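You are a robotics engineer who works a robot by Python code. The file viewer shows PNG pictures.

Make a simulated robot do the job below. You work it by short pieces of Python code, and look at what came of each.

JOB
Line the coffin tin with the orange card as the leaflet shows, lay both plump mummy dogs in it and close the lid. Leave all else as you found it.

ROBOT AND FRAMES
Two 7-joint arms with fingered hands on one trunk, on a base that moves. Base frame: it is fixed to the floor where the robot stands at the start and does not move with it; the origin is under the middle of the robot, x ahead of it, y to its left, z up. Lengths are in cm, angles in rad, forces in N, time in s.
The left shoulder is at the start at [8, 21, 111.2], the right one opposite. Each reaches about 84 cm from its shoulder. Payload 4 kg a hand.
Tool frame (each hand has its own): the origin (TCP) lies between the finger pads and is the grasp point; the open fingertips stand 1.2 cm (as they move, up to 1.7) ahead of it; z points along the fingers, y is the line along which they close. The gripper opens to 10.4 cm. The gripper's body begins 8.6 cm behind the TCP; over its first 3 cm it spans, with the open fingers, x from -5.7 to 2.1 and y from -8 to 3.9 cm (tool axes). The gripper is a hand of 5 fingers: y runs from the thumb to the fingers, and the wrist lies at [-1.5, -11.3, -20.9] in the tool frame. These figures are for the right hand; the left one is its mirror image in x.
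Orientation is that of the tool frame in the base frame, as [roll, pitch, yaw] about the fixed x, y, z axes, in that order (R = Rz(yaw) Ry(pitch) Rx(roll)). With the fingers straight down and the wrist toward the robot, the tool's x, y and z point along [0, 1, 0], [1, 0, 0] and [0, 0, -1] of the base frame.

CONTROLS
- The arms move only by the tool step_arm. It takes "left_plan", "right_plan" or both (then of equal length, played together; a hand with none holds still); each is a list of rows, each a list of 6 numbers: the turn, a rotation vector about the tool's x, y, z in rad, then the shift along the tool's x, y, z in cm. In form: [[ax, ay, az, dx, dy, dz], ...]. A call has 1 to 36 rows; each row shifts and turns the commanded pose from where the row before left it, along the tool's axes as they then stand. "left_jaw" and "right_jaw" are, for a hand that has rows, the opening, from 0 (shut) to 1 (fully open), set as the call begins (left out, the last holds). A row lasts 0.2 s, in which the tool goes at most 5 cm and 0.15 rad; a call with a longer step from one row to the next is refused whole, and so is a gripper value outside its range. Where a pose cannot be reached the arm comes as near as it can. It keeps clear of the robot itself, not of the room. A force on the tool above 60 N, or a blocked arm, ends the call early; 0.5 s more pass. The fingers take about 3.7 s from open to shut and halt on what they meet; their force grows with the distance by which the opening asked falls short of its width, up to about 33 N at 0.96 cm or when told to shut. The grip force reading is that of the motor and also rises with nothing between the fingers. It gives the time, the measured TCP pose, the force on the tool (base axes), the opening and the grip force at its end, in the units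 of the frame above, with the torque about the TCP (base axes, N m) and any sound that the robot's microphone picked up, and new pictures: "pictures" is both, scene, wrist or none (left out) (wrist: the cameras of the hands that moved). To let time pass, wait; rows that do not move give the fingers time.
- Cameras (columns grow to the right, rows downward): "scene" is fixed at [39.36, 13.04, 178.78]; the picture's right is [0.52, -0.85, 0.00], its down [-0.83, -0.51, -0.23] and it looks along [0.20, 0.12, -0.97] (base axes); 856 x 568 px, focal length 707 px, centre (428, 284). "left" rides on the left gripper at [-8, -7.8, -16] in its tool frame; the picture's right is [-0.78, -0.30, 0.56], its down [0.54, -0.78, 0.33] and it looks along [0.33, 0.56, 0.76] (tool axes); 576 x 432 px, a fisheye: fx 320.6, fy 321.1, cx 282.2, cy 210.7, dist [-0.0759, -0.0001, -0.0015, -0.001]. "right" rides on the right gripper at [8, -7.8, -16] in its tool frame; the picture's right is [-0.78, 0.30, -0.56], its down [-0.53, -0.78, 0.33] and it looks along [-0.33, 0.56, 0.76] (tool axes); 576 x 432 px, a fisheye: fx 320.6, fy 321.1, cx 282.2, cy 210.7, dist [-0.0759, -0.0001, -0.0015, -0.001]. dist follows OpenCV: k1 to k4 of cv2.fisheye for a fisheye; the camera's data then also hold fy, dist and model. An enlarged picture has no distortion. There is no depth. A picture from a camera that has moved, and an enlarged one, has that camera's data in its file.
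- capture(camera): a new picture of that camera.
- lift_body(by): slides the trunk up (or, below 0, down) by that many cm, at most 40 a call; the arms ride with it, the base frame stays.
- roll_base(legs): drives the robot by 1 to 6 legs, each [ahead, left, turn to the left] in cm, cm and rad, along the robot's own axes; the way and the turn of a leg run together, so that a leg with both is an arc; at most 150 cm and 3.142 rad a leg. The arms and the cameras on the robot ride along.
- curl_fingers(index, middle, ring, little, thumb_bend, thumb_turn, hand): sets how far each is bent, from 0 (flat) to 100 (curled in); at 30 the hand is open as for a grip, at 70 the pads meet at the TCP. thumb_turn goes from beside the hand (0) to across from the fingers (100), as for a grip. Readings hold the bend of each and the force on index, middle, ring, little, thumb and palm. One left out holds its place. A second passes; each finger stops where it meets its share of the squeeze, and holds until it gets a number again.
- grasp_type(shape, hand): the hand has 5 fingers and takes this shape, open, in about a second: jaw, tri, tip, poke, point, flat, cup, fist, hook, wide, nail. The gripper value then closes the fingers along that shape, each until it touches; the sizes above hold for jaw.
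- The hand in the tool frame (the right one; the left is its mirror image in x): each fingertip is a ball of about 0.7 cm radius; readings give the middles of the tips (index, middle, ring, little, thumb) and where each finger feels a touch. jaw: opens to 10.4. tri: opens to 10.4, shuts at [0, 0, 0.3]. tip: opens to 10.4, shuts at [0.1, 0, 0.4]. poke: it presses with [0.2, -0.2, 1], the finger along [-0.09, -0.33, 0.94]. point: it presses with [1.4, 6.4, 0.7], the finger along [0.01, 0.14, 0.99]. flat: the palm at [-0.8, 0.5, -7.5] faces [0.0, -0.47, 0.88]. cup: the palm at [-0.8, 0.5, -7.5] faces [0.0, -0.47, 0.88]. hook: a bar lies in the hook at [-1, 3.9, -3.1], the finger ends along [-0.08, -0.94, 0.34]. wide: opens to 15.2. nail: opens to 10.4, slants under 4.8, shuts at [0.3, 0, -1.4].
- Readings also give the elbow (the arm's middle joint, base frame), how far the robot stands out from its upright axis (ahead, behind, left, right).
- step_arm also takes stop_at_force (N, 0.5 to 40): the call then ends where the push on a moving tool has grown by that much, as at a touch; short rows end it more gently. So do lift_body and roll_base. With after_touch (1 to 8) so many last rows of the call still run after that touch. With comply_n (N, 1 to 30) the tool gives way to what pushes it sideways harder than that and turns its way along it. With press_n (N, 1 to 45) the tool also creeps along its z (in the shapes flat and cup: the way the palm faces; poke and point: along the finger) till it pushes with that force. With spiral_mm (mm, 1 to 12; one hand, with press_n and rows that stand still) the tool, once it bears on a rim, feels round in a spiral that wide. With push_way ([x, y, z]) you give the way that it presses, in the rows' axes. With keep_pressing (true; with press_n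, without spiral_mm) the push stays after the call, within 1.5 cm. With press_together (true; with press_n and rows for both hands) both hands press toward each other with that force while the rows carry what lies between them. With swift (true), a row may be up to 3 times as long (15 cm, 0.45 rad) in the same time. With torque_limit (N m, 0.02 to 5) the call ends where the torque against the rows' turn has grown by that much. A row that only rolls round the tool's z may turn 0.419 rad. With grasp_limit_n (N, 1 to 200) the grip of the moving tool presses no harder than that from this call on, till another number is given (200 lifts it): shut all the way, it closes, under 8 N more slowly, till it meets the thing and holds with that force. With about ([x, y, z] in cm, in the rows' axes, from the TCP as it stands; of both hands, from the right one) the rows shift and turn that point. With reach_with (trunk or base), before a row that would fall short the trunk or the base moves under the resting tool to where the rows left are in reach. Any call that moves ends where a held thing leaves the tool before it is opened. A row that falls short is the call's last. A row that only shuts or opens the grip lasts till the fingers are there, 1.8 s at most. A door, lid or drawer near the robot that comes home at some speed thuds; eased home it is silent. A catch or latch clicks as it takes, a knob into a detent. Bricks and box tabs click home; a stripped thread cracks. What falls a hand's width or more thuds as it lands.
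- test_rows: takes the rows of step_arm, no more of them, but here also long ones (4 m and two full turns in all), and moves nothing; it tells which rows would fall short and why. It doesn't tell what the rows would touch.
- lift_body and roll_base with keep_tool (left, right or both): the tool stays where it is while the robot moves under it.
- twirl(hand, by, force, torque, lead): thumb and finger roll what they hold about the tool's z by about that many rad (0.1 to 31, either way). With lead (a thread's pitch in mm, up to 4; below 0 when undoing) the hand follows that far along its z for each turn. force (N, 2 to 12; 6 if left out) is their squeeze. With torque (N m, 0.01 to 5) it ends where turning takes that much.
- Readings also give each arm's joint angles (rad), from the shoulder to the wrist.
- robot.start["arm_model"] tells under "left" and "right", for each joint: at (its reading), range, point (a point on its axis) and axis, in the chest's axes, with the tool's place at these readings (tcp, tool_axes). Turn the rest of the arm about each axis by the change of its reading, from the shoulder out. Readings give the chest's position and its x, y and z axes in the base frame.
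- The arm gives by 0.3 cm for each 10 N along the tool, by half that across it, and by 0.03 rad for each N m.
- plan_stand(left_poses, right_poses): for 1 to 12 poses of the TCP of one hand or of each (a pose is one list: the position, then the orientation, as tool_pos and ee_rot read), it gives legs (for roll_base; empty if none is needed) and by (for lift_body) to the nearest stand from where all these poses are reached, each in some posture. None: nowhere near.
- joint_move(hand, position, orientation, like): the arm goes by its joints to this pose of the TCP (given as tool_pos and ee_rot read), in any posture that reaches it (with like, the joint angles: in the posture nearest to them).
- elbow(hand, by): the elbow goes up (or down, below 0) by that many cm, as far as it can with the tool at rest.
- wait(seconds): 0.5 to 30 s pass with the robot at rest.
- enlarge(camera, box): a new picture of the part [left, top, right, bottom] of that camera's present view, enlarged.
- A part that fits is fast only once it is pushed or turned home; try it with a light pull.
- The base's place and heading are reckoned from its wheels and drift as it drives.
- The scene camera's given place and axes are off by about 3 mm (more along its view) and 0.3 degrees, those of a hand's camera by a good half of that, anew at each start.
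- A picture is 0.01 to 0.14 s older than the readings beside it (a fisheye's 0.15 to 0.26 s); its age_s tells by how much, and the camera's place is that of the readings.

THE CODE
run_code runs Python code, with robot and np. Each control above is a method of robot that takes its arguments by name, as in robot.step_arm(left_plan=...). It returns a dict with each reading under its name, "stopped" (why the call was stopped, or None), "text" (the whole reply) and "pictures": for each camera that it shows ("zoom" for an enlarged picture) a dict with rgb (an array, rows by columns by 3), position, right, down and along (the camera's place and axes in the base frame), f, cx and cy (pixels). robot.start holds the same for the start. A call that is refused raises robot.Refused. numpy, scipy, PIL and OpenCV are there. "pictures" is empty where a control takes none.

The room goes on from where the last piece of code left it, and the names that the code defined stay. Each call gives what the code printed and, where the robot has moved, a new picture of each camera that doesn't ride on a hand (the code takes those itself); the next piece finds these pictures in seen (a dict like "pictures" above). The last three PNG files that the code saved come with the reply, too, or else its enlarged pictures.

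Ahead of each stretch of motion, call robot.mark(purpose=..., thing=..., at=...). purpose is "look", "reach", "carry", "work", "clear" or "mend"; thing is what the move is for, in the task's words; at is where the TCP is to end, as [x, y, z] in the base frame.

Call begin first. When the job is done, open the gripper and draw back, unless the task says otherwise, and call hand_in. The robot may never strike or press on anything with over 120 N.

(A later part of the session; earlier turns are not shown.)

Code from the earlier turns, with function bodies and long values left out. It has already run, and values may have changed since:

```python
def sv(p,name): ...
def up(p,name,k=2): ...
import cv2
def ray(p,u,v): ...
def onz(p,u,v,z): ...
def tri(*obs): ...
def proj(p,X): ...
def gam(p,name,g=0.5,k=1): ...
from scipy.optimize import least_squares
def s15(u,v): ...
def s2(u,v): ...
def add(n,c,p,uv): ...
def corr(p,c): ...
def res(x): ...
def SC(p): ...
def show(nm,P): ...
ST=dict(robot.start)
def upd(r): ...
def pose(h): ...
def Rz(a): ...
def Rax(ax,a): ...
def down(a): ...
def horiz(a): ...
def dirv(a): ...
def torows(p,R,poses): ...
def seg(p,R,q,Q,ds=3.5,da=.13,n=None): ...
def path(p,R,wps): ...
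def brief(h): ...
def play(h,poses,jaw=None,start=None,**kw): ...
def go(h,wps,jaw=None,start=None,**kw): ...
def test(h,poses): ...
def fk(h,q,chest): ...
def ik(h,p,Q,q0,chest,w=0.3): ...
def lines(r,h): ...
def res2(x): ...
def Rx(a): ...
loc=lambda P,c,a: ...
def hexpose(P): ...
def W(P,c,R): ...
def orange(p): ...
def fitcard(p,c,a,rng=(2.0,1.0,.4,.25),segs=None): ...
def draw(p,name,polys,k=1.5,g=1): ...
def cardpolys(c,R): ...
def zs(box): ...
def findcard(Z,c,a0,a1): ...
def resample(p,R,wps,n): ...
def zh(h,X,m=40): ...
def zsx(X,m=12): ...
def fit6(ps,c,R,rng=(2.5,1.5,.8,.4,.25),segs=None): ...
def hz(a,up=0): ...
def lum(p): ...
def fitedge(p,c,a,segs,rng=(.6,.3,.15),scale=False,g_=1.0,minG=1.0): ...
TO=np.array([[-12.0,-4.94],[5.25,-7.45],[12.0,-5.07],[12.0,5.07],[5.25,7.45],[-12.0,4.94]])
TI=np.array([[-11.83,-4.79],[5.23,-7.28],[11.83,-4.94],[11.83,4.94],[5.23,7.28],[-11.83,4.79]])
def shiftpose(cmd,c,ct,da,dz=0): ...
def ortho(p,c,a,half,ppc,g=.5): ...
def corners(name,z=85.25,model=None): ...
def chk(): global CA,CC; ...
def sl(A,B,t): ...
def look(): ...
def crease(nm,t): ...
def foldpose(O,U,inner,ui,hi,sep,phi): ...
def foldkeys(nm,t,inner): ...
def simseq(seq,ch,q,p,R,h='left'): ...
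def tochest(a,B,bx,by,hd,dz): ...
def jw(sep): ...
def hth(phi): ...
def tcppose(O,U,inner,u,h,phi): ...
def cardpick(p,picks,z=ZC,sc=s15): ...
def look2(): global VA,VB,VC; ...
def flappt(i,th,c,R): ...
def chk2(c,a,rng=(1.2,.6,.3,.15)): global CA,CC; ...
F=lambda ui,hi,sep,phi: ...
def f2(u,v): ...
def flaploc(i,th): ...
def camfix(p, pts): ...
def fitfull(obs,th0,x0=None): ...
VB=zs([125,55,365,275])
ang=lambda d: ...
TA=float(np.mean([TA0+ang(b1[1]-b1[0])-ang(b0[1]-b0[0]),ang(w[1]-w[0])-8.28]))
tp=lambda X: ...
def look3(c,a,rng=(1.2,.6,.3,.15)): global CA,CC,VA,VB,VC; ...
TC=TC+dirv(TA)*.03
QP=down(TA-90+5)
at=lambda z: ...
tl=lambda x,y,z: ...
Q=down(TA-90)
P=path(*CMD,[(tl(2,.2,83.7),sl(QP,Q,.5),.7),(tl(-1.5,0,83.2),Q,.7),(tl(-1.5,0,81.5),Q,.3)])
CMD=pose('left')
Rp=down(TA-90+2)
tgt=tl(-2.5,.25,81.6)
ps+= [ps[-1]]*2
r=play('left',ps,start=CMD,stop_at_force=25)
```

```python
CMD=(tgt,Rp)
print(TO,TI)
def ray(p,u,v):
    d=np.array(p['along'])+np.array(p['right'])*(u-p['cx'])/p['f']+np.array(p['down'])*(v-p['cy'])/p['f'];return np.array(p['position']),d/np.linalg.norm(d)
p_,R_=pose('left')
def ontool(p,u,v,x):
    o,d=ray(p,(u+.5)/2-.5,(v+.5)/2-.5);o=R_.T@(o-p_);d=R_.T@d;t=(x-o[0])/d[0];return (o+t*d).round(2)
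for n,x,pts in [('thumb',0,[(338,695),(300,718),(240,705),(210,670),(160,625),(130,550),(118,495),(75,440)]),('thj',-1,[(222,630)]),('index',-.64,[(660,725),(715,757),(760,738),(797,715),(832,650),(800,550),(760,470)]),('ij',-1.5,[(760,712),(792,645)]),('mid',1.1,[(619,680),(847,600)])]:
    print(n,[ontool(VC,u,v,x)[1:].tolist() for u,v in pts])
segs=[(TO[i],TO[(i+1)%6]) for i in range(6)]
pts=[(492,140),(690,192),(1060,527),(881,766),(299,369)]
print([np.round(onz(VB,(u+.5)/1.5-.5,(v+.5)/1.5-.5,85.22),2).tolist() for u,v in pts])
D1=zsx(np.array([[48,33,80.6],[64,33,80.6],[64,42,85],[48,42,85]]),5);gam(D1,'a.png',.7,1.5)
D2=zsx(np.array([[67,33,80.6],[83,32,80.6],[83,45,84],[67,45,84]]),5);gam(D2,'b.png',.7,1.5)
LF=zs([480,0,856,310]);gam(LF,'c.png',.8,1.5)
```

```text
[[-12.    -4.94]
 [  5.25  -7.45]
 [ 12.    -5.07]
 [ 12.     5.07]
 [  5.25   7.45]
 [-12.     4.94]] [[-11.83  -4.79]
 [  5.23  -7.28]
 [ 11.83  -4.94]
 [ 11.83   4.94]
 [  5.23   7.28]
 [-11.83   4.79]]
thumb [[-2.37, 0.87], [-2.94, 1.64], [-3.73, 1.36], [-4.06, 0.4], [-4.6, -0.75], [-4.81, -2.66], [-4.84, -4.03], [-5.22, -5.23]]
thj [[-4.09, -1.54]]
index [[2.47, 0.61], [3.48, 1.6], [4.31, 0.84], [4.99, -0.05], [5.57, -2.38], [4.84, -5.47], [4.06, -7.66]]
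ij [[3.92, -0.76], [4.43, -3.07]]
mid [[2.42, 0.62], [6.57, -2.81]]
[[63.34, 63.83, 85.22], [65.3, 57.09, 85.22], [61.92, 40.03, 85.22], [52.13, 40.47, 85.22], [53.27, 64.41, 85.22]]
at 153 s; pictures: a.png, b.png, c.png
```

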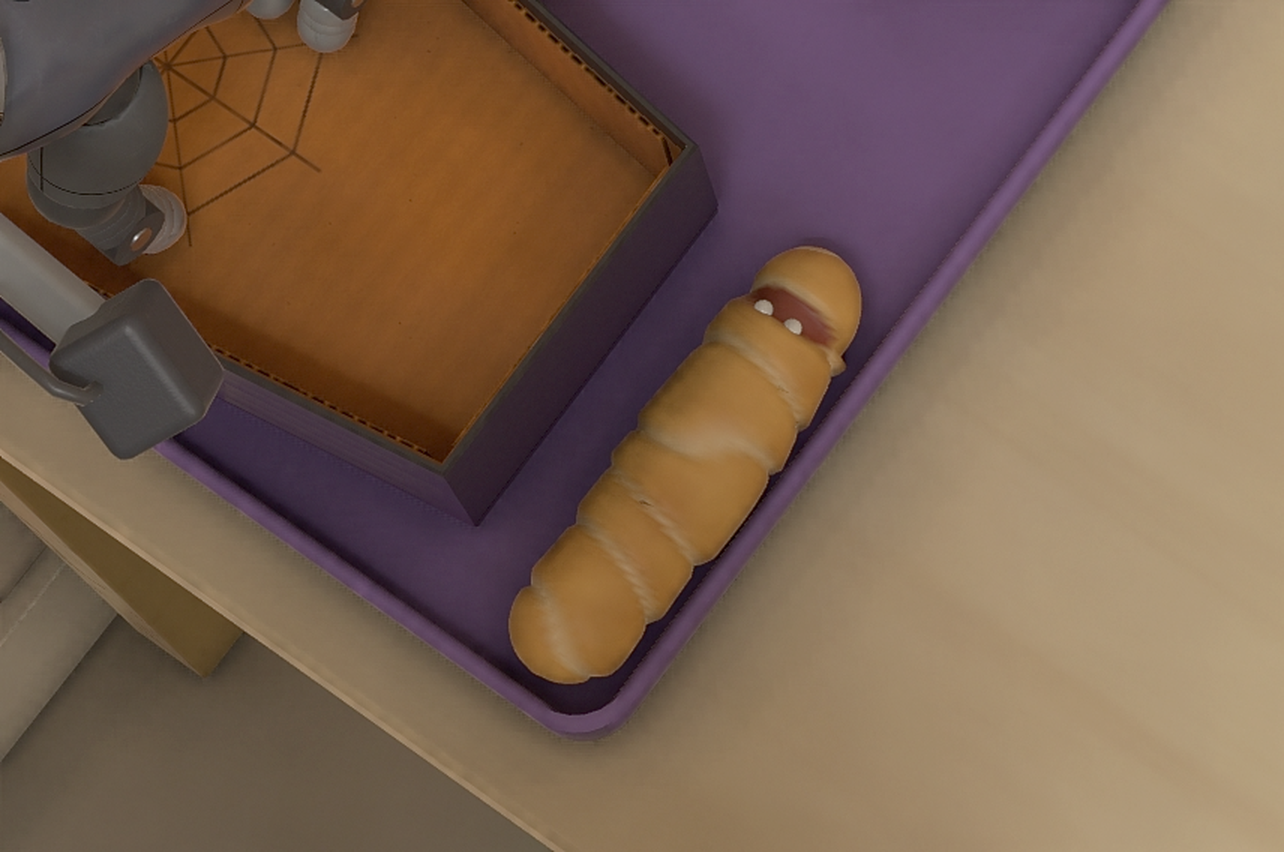

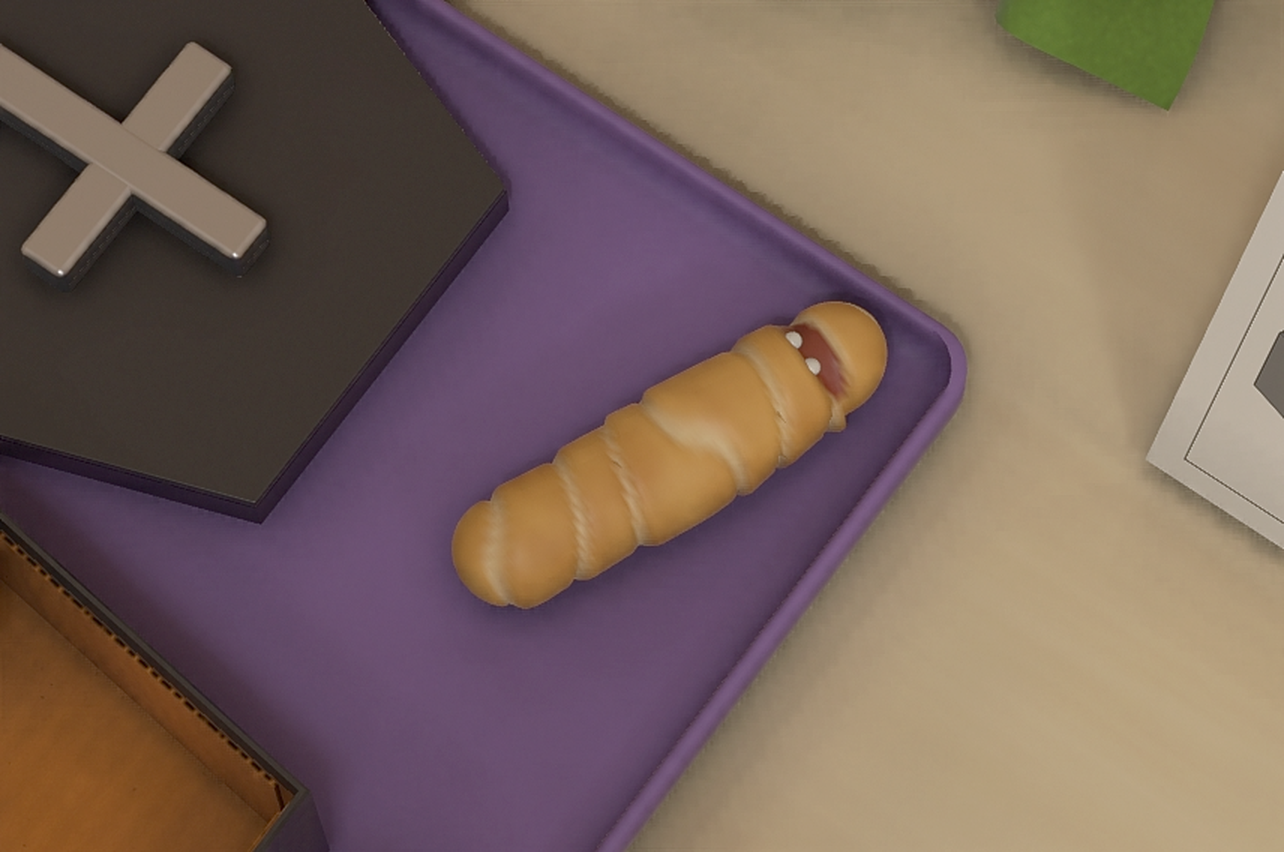

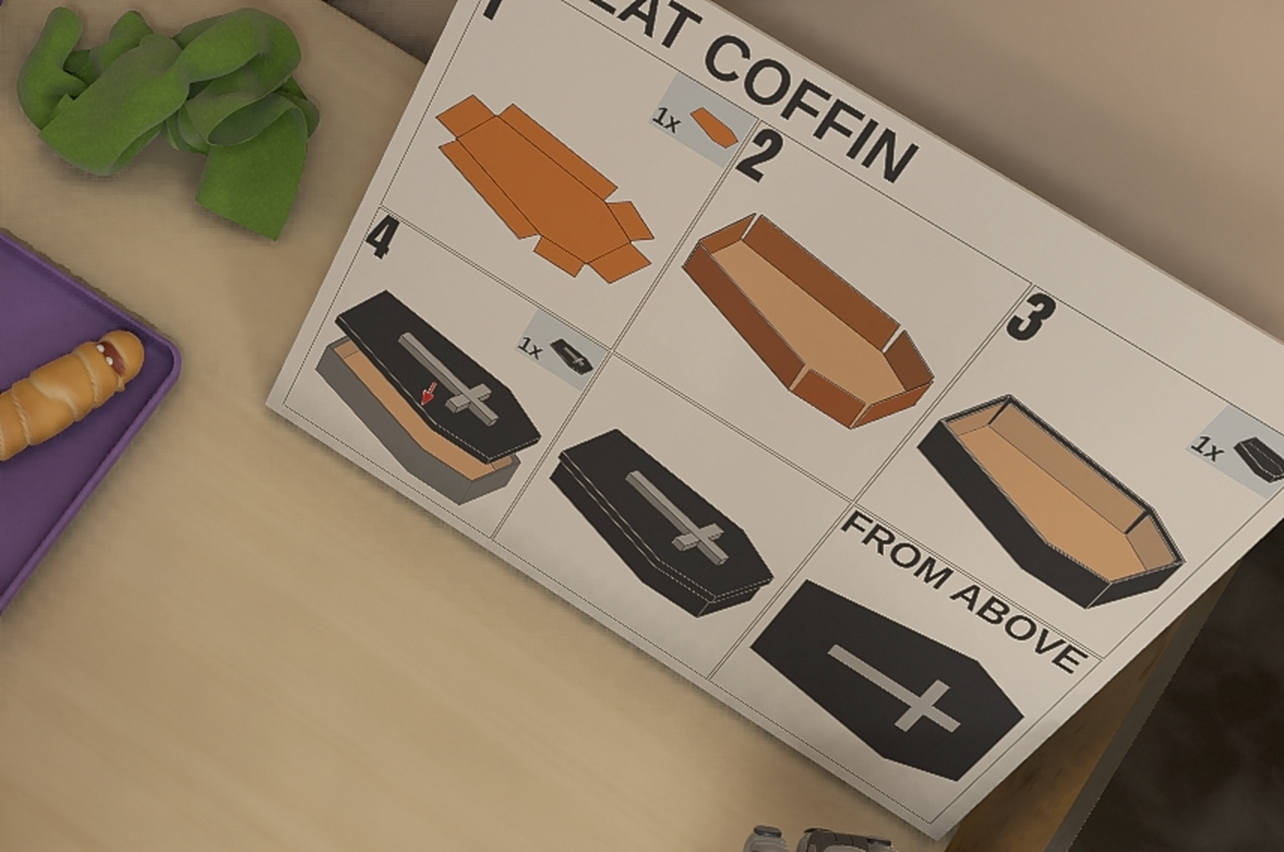

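```python
def ray(p,u,v):
    if p.get('model')=='fisheye':
        K=np.array([[p['f'],0,p['cx']],[0,p['fy'],p['cy']],[0,0,1.]])
        x,y=cv2.fisheye.undistortPoints(np.array([[[u,v]]],float),K,np.array(p['dist'],float))[0,0]
    else: x,y=(u-p['cx'])/p['f'],(v-p['cy'])/p['f']
    d=np.array(p['along'])+np.array(p['right'])*x+np.array(p['down'])*y
    return np.array(p['position'],float),d/np.linalg.norm(d)
q=tgt+np.array([0.05,1.8,0])
robot.mark(purpose='work',thing='coffin tin',at=q.tolist())
r=go('left',[(q,Rp,.4)],start=CMD);CMD=(q,Rp)
look2()
```

```text
t 154.5 stop None left pos [57.5, 52.55, 82.13] rot [3.134, 0.004, 1.56] F [-0.6, -3.3, 10.3] T [-0.01, -0.01, -0.02] w 4.86 g 0.0 ff [0.0, 5.3, 0.0, 0.0, 4.3, 0.0] elbow [19.79, 41.58, 95.67] q [1.48, 0.19, -1.002, 1.656, 0.468, -1.175, -0.497]
at 154 s; pictures: scene, a.png, b.png, c.png
```

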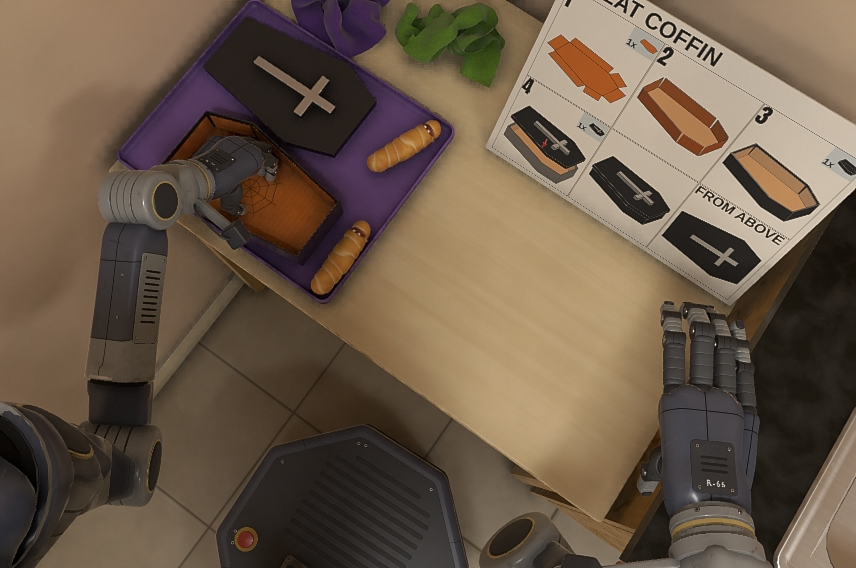

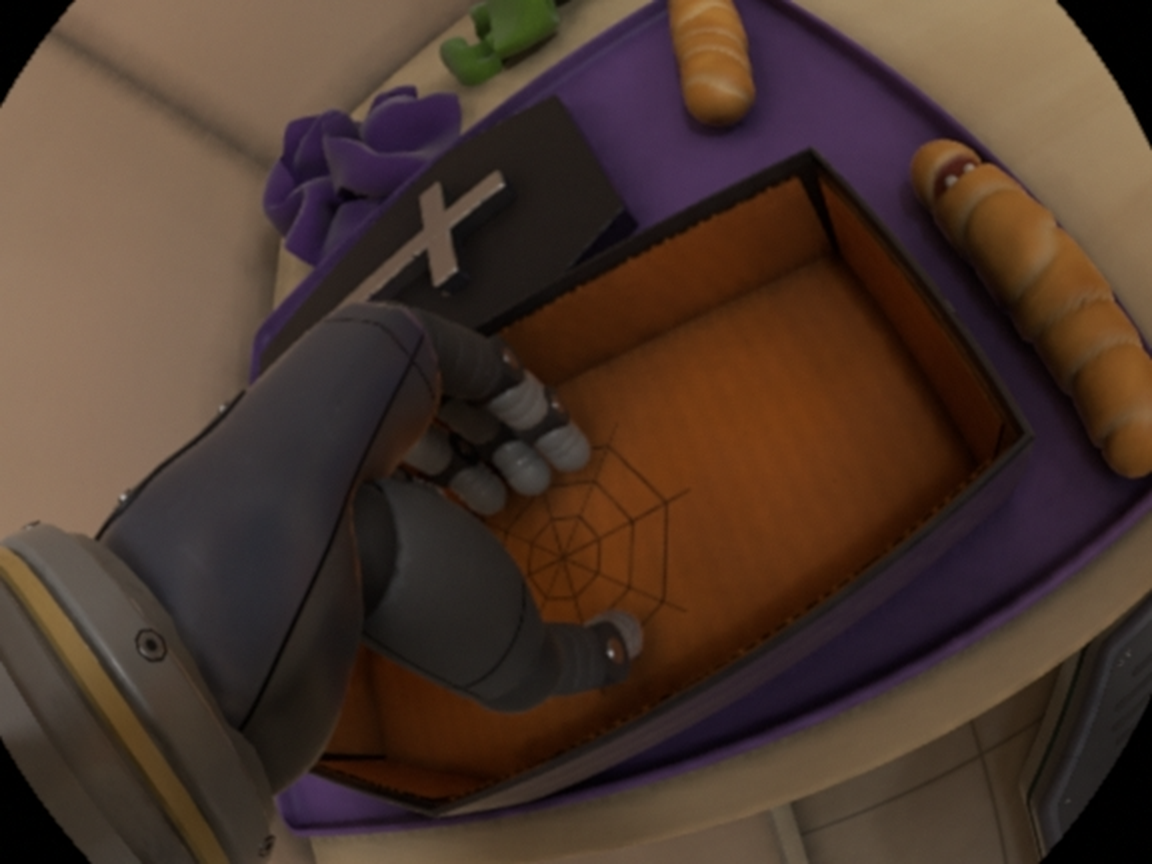

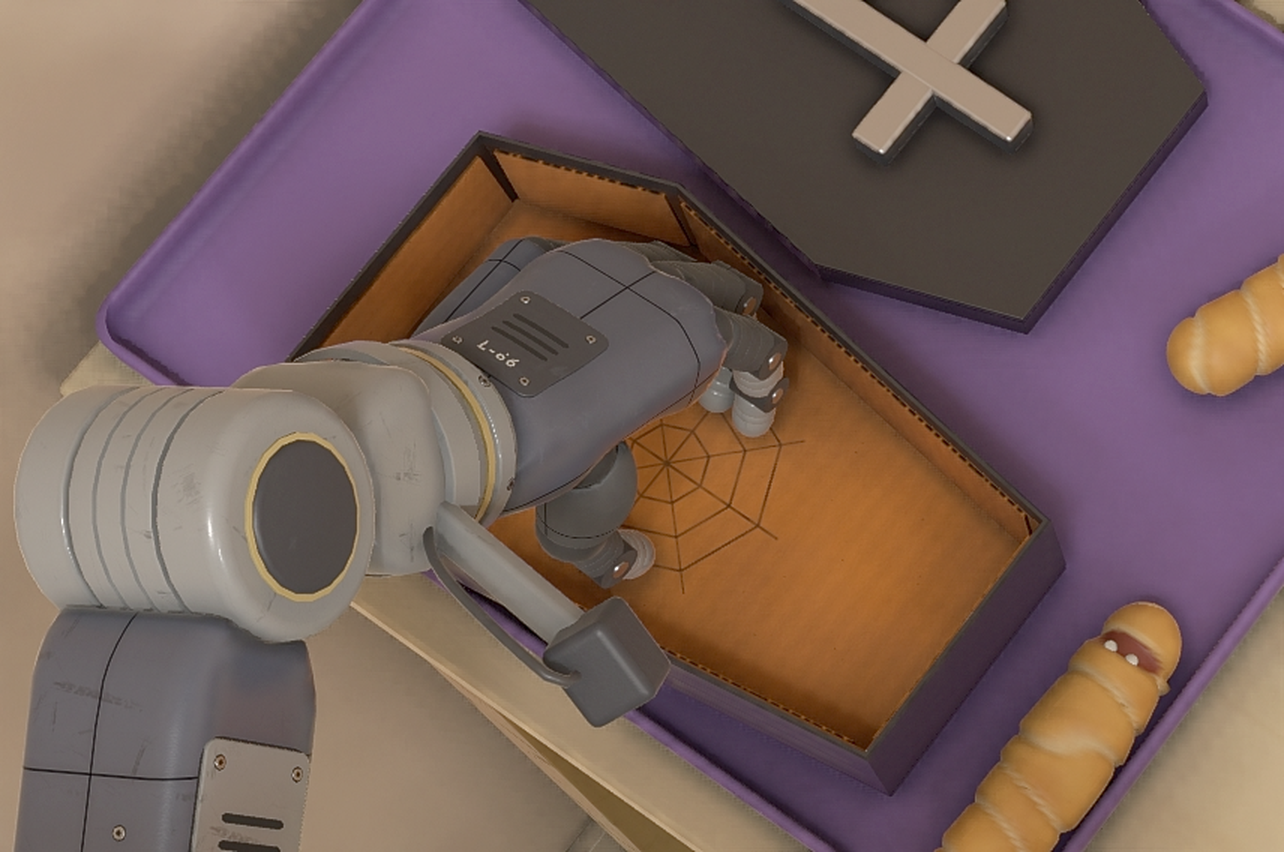

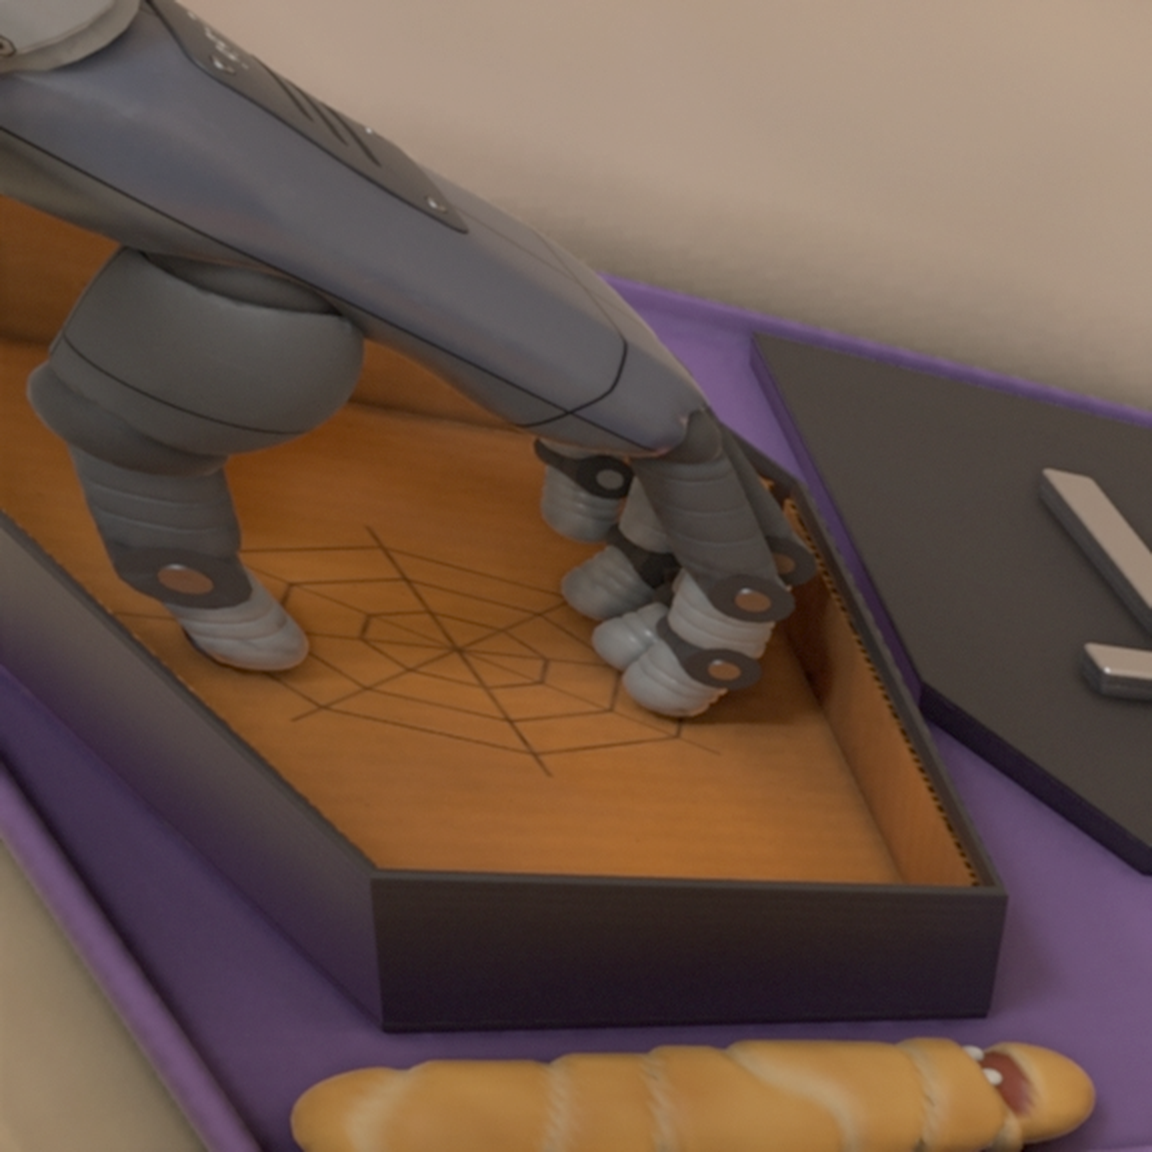

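```python
pts=[(479,131),(678,184),(1047,519),(867,755)]
P=np.array([onz(VB,*s15(u,v),85.22) for u,v in pts]);print(P.round(2))
X=np.array([[48,33,80.6],[64,33,80.6],[64,42,85],[48,42,85]])
D1=zsx(X,5);gam(D1,'a.png',.7,1.5)
DL=zh('left',X,5);gam(DL,'b.png',.7,2)
DR=zh('right',X,3);gam(DR,'c.png',.7,2)
print(DL['position'],DR['position'])
```

```text
[[63.38 64.4  85.22]
 [65.32 57.6  85.22]
 [61.92 40.55 85.22]
 [52.19 41.05 85.22]]
[49.43 44.7  98.16] [ 38.99  -1.63 124.18]
at 154 s; pictures: a.png, b.png, c.png
```

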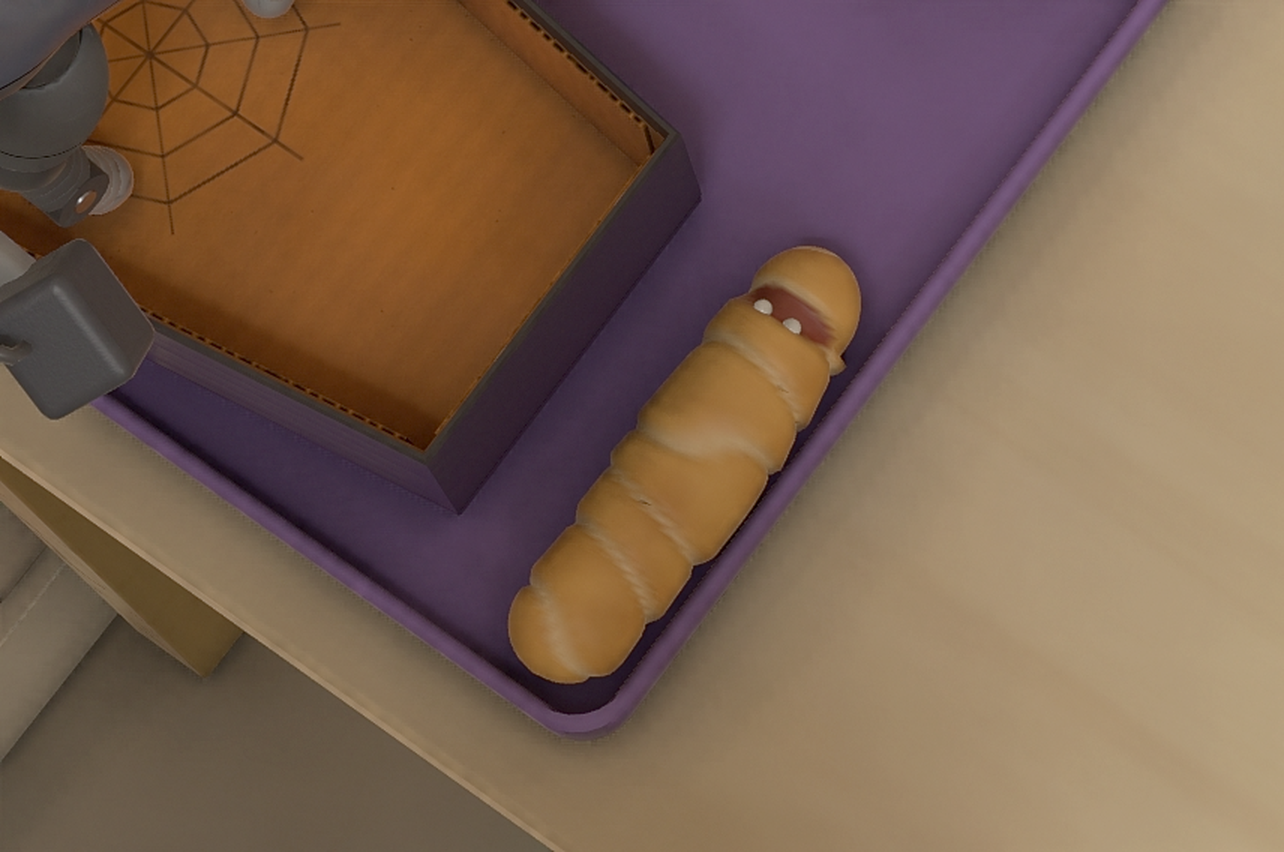

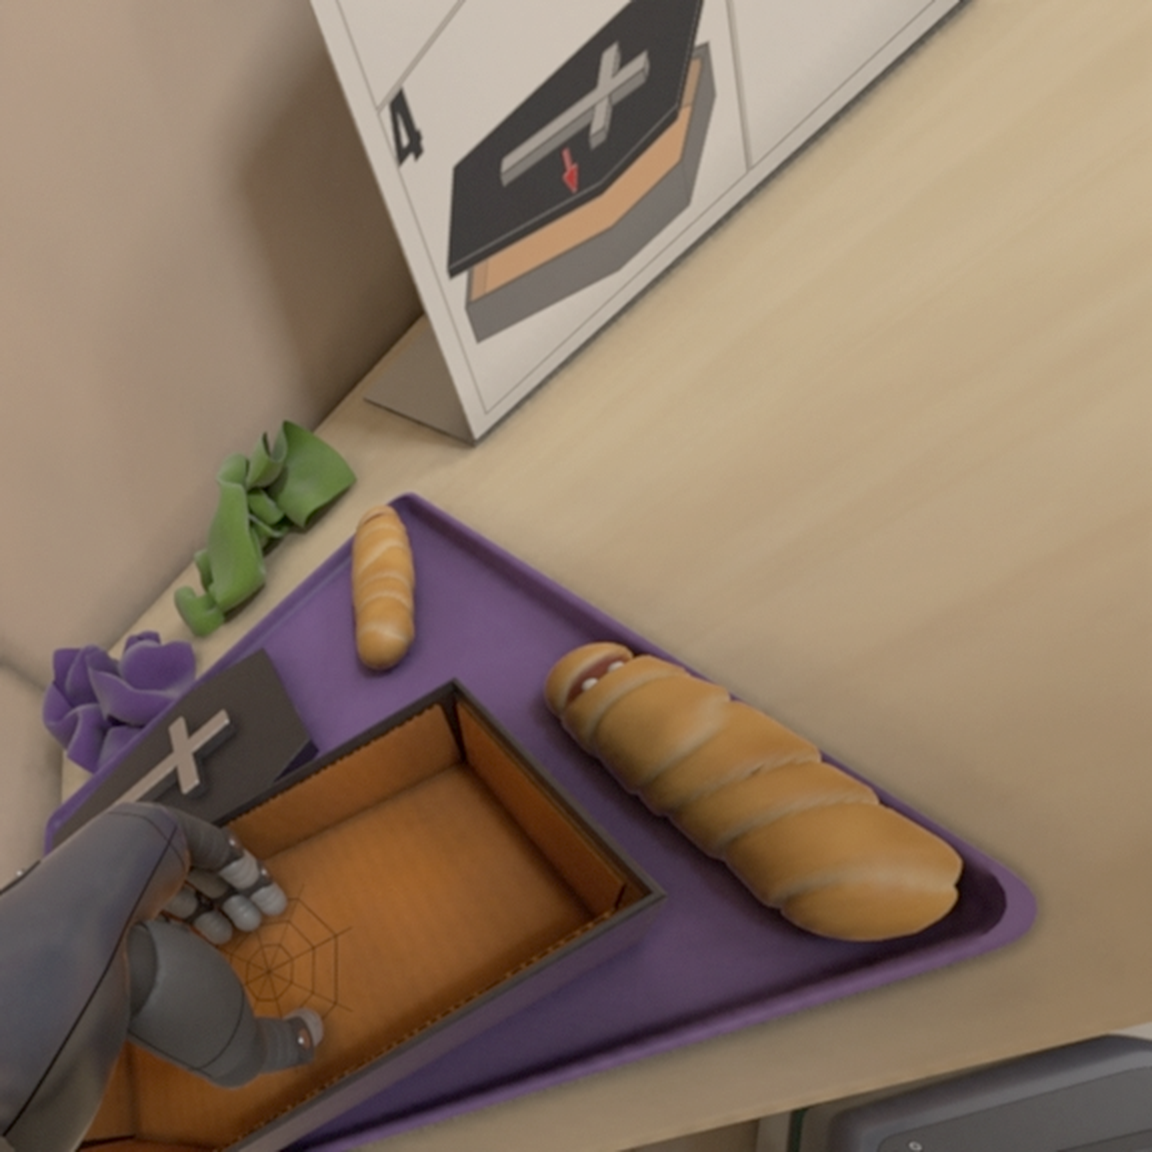

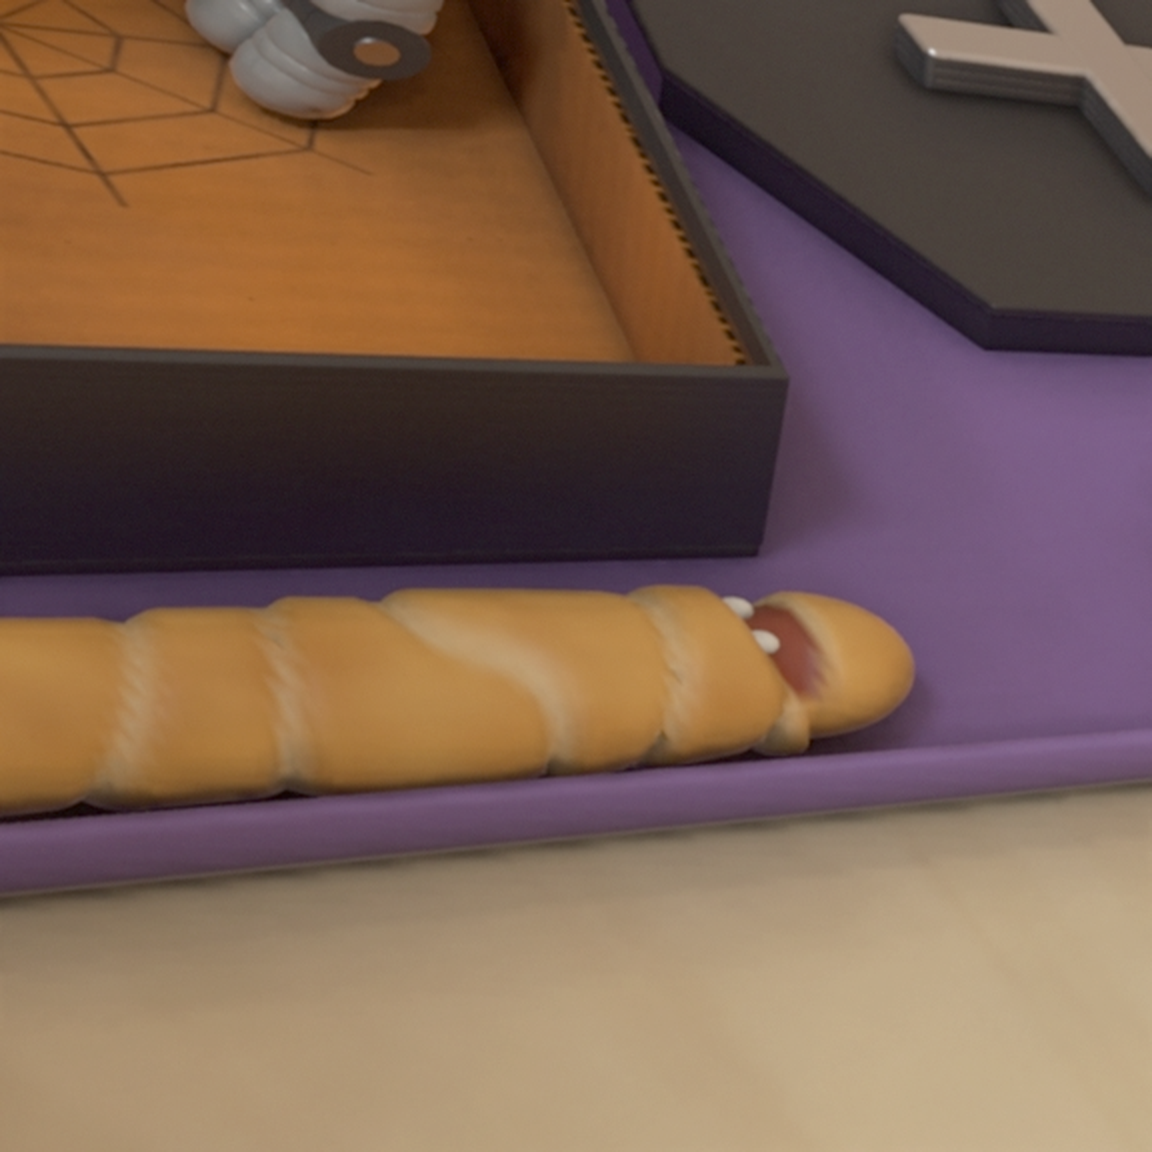

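```python
print('far corner',tri((D1,*s15(680,135)),(DL,*s2(455,679)),(DR,*s2(788,379))))
print('near corner',tri((D1,*s15(427,461)),(DL,*s2(665,895))))
c=onz(D1,*s15(680,135),85.22);print(c,proj(DR,c)*2,proj(DL,c)*2)
c2=onz(D1,*s15(427,461),85.22);print(c2,proj(DL,c2)*2)
print('eye',tri((D1,*s15(763,307)),(DL,*s2(590,684)),(DR,*s2(740,607))))
offR=proj(DR,c)[0]-np.array(s2(788,379));offL=(proj(DL,c)[0]-np.array(s2(455,679))+proj(DL,c2)[0]-np.array(s2(665,895)))/2
L=[ray(D1,*s15(623,443)),ray(D1,*s15(742,520)),ray(DL,*(s2(660,815)+offL)),ray(DL,*(s2(790,733)+offL)),ray(DR,*(s2(400,591)+offR)),ray(DR,*(s2(430,786)+offR))]
def res(q):
    out=[]
    for o,d in L:
        n=np.array([d[2],-d[1]]);n/=np.linalg.norm(n);out.append(abs(n@(q[:2]-o[1:]))-np.hypot(n[0]*q[2],n[1]*q[3]))
    return out
s=least_squares(res,[36.5,82.3,1.7,1.7]);print(s.x.round(2),s.fun.round(2))
for n,(u,v) in dict(tail=(545,677),head=(832,253),rimin=(745,532),rimout=(766,546)).items(): print(n,onz(D1,*s15(u,v),82.2 if n[0]!='r' else 81.2).round(2))
for n,(u,v) in dict(tail=(459,577),head=(881,326),l=(622,409),r=(690,528)).items(): print(n,onz(D2,*s15(u,v),82.2).round(2))
print('rim corner',tri((D1,*s15(575,733)),(DL,*(s2(1035,925)+offL))))
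```

```text
far corner (array([62.04, 40.23, 85.02]), [0.24, 0.1, 0.17])
near corner (array([51.97, 40.84, 85.68]), [0.1, 0.1])
[61.91 40.4  85.22] [[765.41 355.58]] [[449.53 682.37]]
[52.13 40.99 85.22] [[645.2  895.25]]
eye (array([59.94, 36.75, 82.81]), [0.27, 0.12, 0.19])
[36.52 81.96  1.72  1.43] [-0.06  0.02  0.05  0.    0.02 -0.03]
tail [49.63 36.55 82.2 ]
head [62.05 36.5  82.2 ]
rimin [55.25 34.7  81.2 ]
rimout [55.23 34.08 81.2 ]
tail [69.3 40.7 82.2]
head [80.63 35.31 82.2 ]
l [75.26 39.66 82.2 ]
r [73.44 36.51 82.2 ]
rim corner (array([48.87, 35.32, 81.74]), [0.05, 0.05])
at 154 s; pictures: none, as the robot has not moved
```

```python
q=CMD[0]+np.array([0.15,2.8,-.1])
robot.mark(purpose='work',thing='orange card in the coffin tin',at=q.tolist())
r=go('left',[(q,Rp,.5)],start=CMD);CMD=(q,Rp)
look2()
```

```text
t 156.2 stop None left pos [57.6, 55.19, 82.21] rot [3.136, 0.005, 1.56] F [0.6, -5.3, 13.9] T [-0.06, 0.15, 0.0] w 4.86 g 0.0 ff [1.8, 4.0, 0.0, 0.0, 8.1, 0.0] elbow [19.85, 44.4, 96.01] q [1.489, 0.286, -1.009, 1.588, 0.553, -1.161, -0.506]
at 156 s; pictures: scene, a.png, b.png, c.png
```

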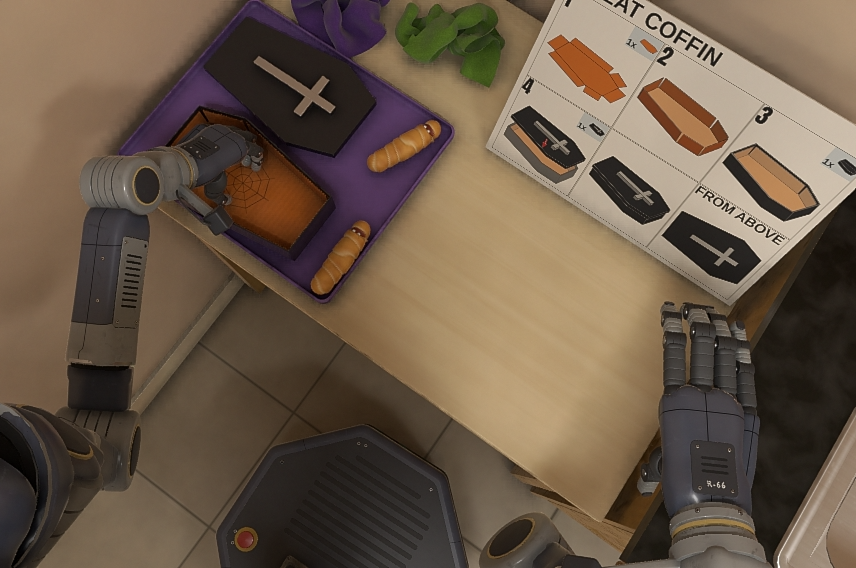

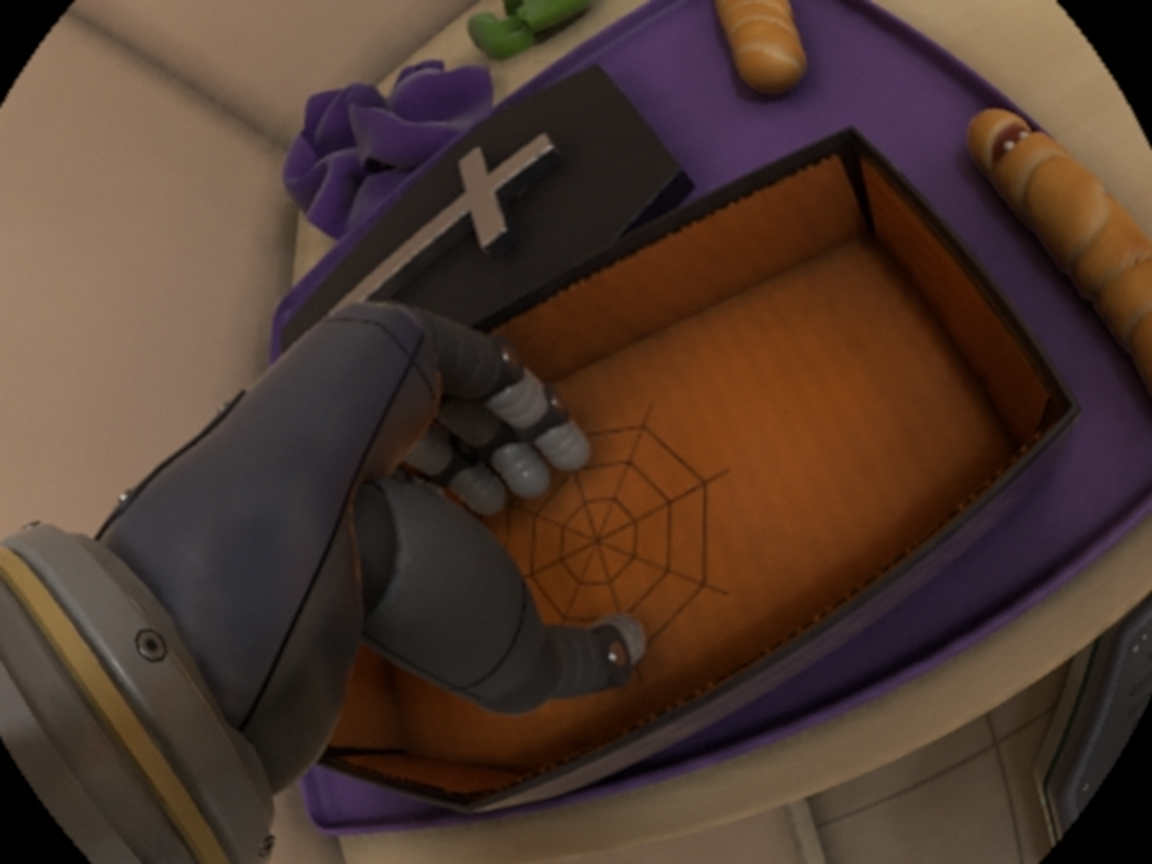

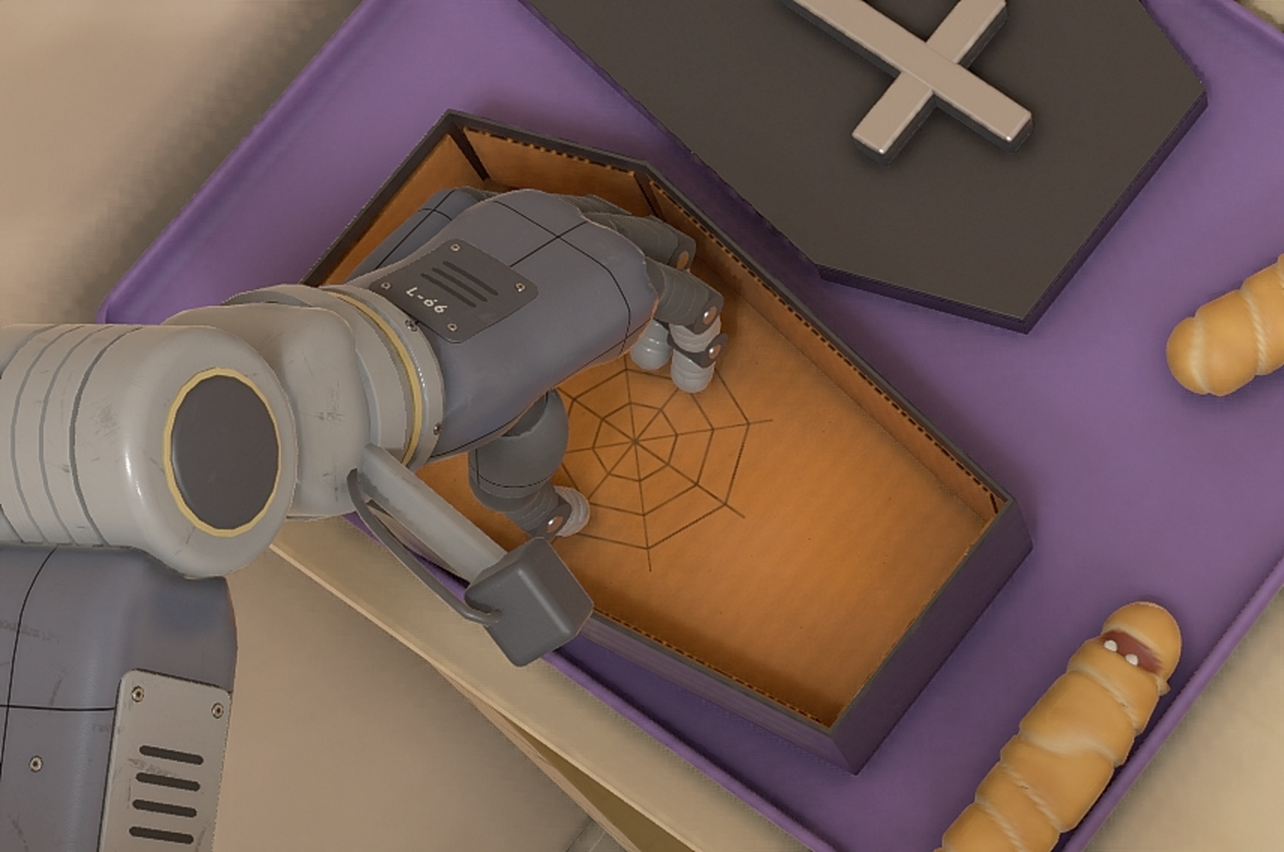

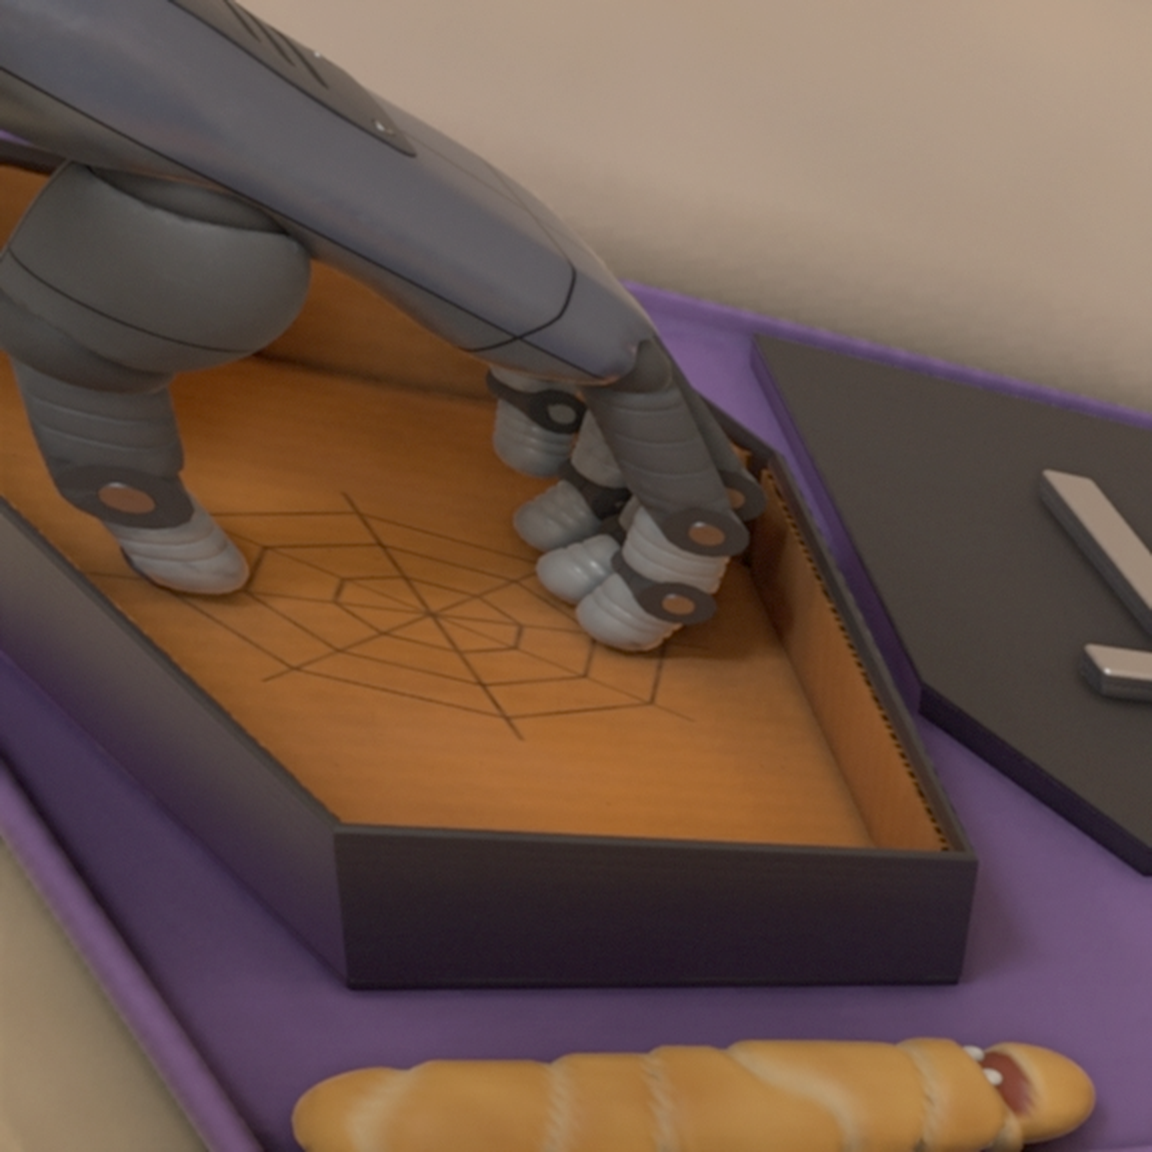

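```python
G1=np.array([55.35,36.52,82.65]);R1=down(-90)
a0=TA-88
ps=path(*CMD,[(np.r_[CMD[0][:2],84.5],Rp,1.5),(np.r_[CMD[0][:2],87.3],Rp,3)])
p0=ps[-1][0];p1=G1+[0,0,5.0]
n=12
for i in range(1,n+1):
    t=i/n;s=t*t*(3-2*t);ps.append((p0+(p1-p0)*s+[0,0,2.5*np.sin(np.pi*t)],down(a0+(-90-a0)*t)))
ps+=seg(*ps[-1],G1+[0,0,2.6],R1,1.3)
t=robot.test_rows(left_plan=torows(*CMD,ps));print(t['text'])
if 'every row' in t['text']:
    robot.mark(purpose='reach',thing='first plump mummy dog',at=G1.tolist())
    r=play('left',ps,jaw=jw(6.1),start=CMD);CMD=ps[-1]
    look2()
```

```text
every row is in reach
left fingertips at the last pose, as now bent (base frame): [[54.7, 33.4, 84.9], [56.4, 33.5, 84.9], [58.1, 33.3, 85.2], [59.6, 33.0, 86.5], [55.4, 39.8, 85.0]]
t 160.0 stop None left pos [55.24, 36.65, 85.28] rot [-3.138, 0.004, -0.001] F [-0.4, 0.1, -0.2] T [0.0, 0.01, 0.02] w 4.76 g 0.0 ff [0.0, 0.1, 0.0, 0.0, 0.1, 0.0] elbow [27.43, 52.92, 100.52] q [1.056, 0.628, -1.18, 1.47, 1.218, -1.606, -1.379]
at 160 s; pictures: scene, a.png, b.png, c.png
```

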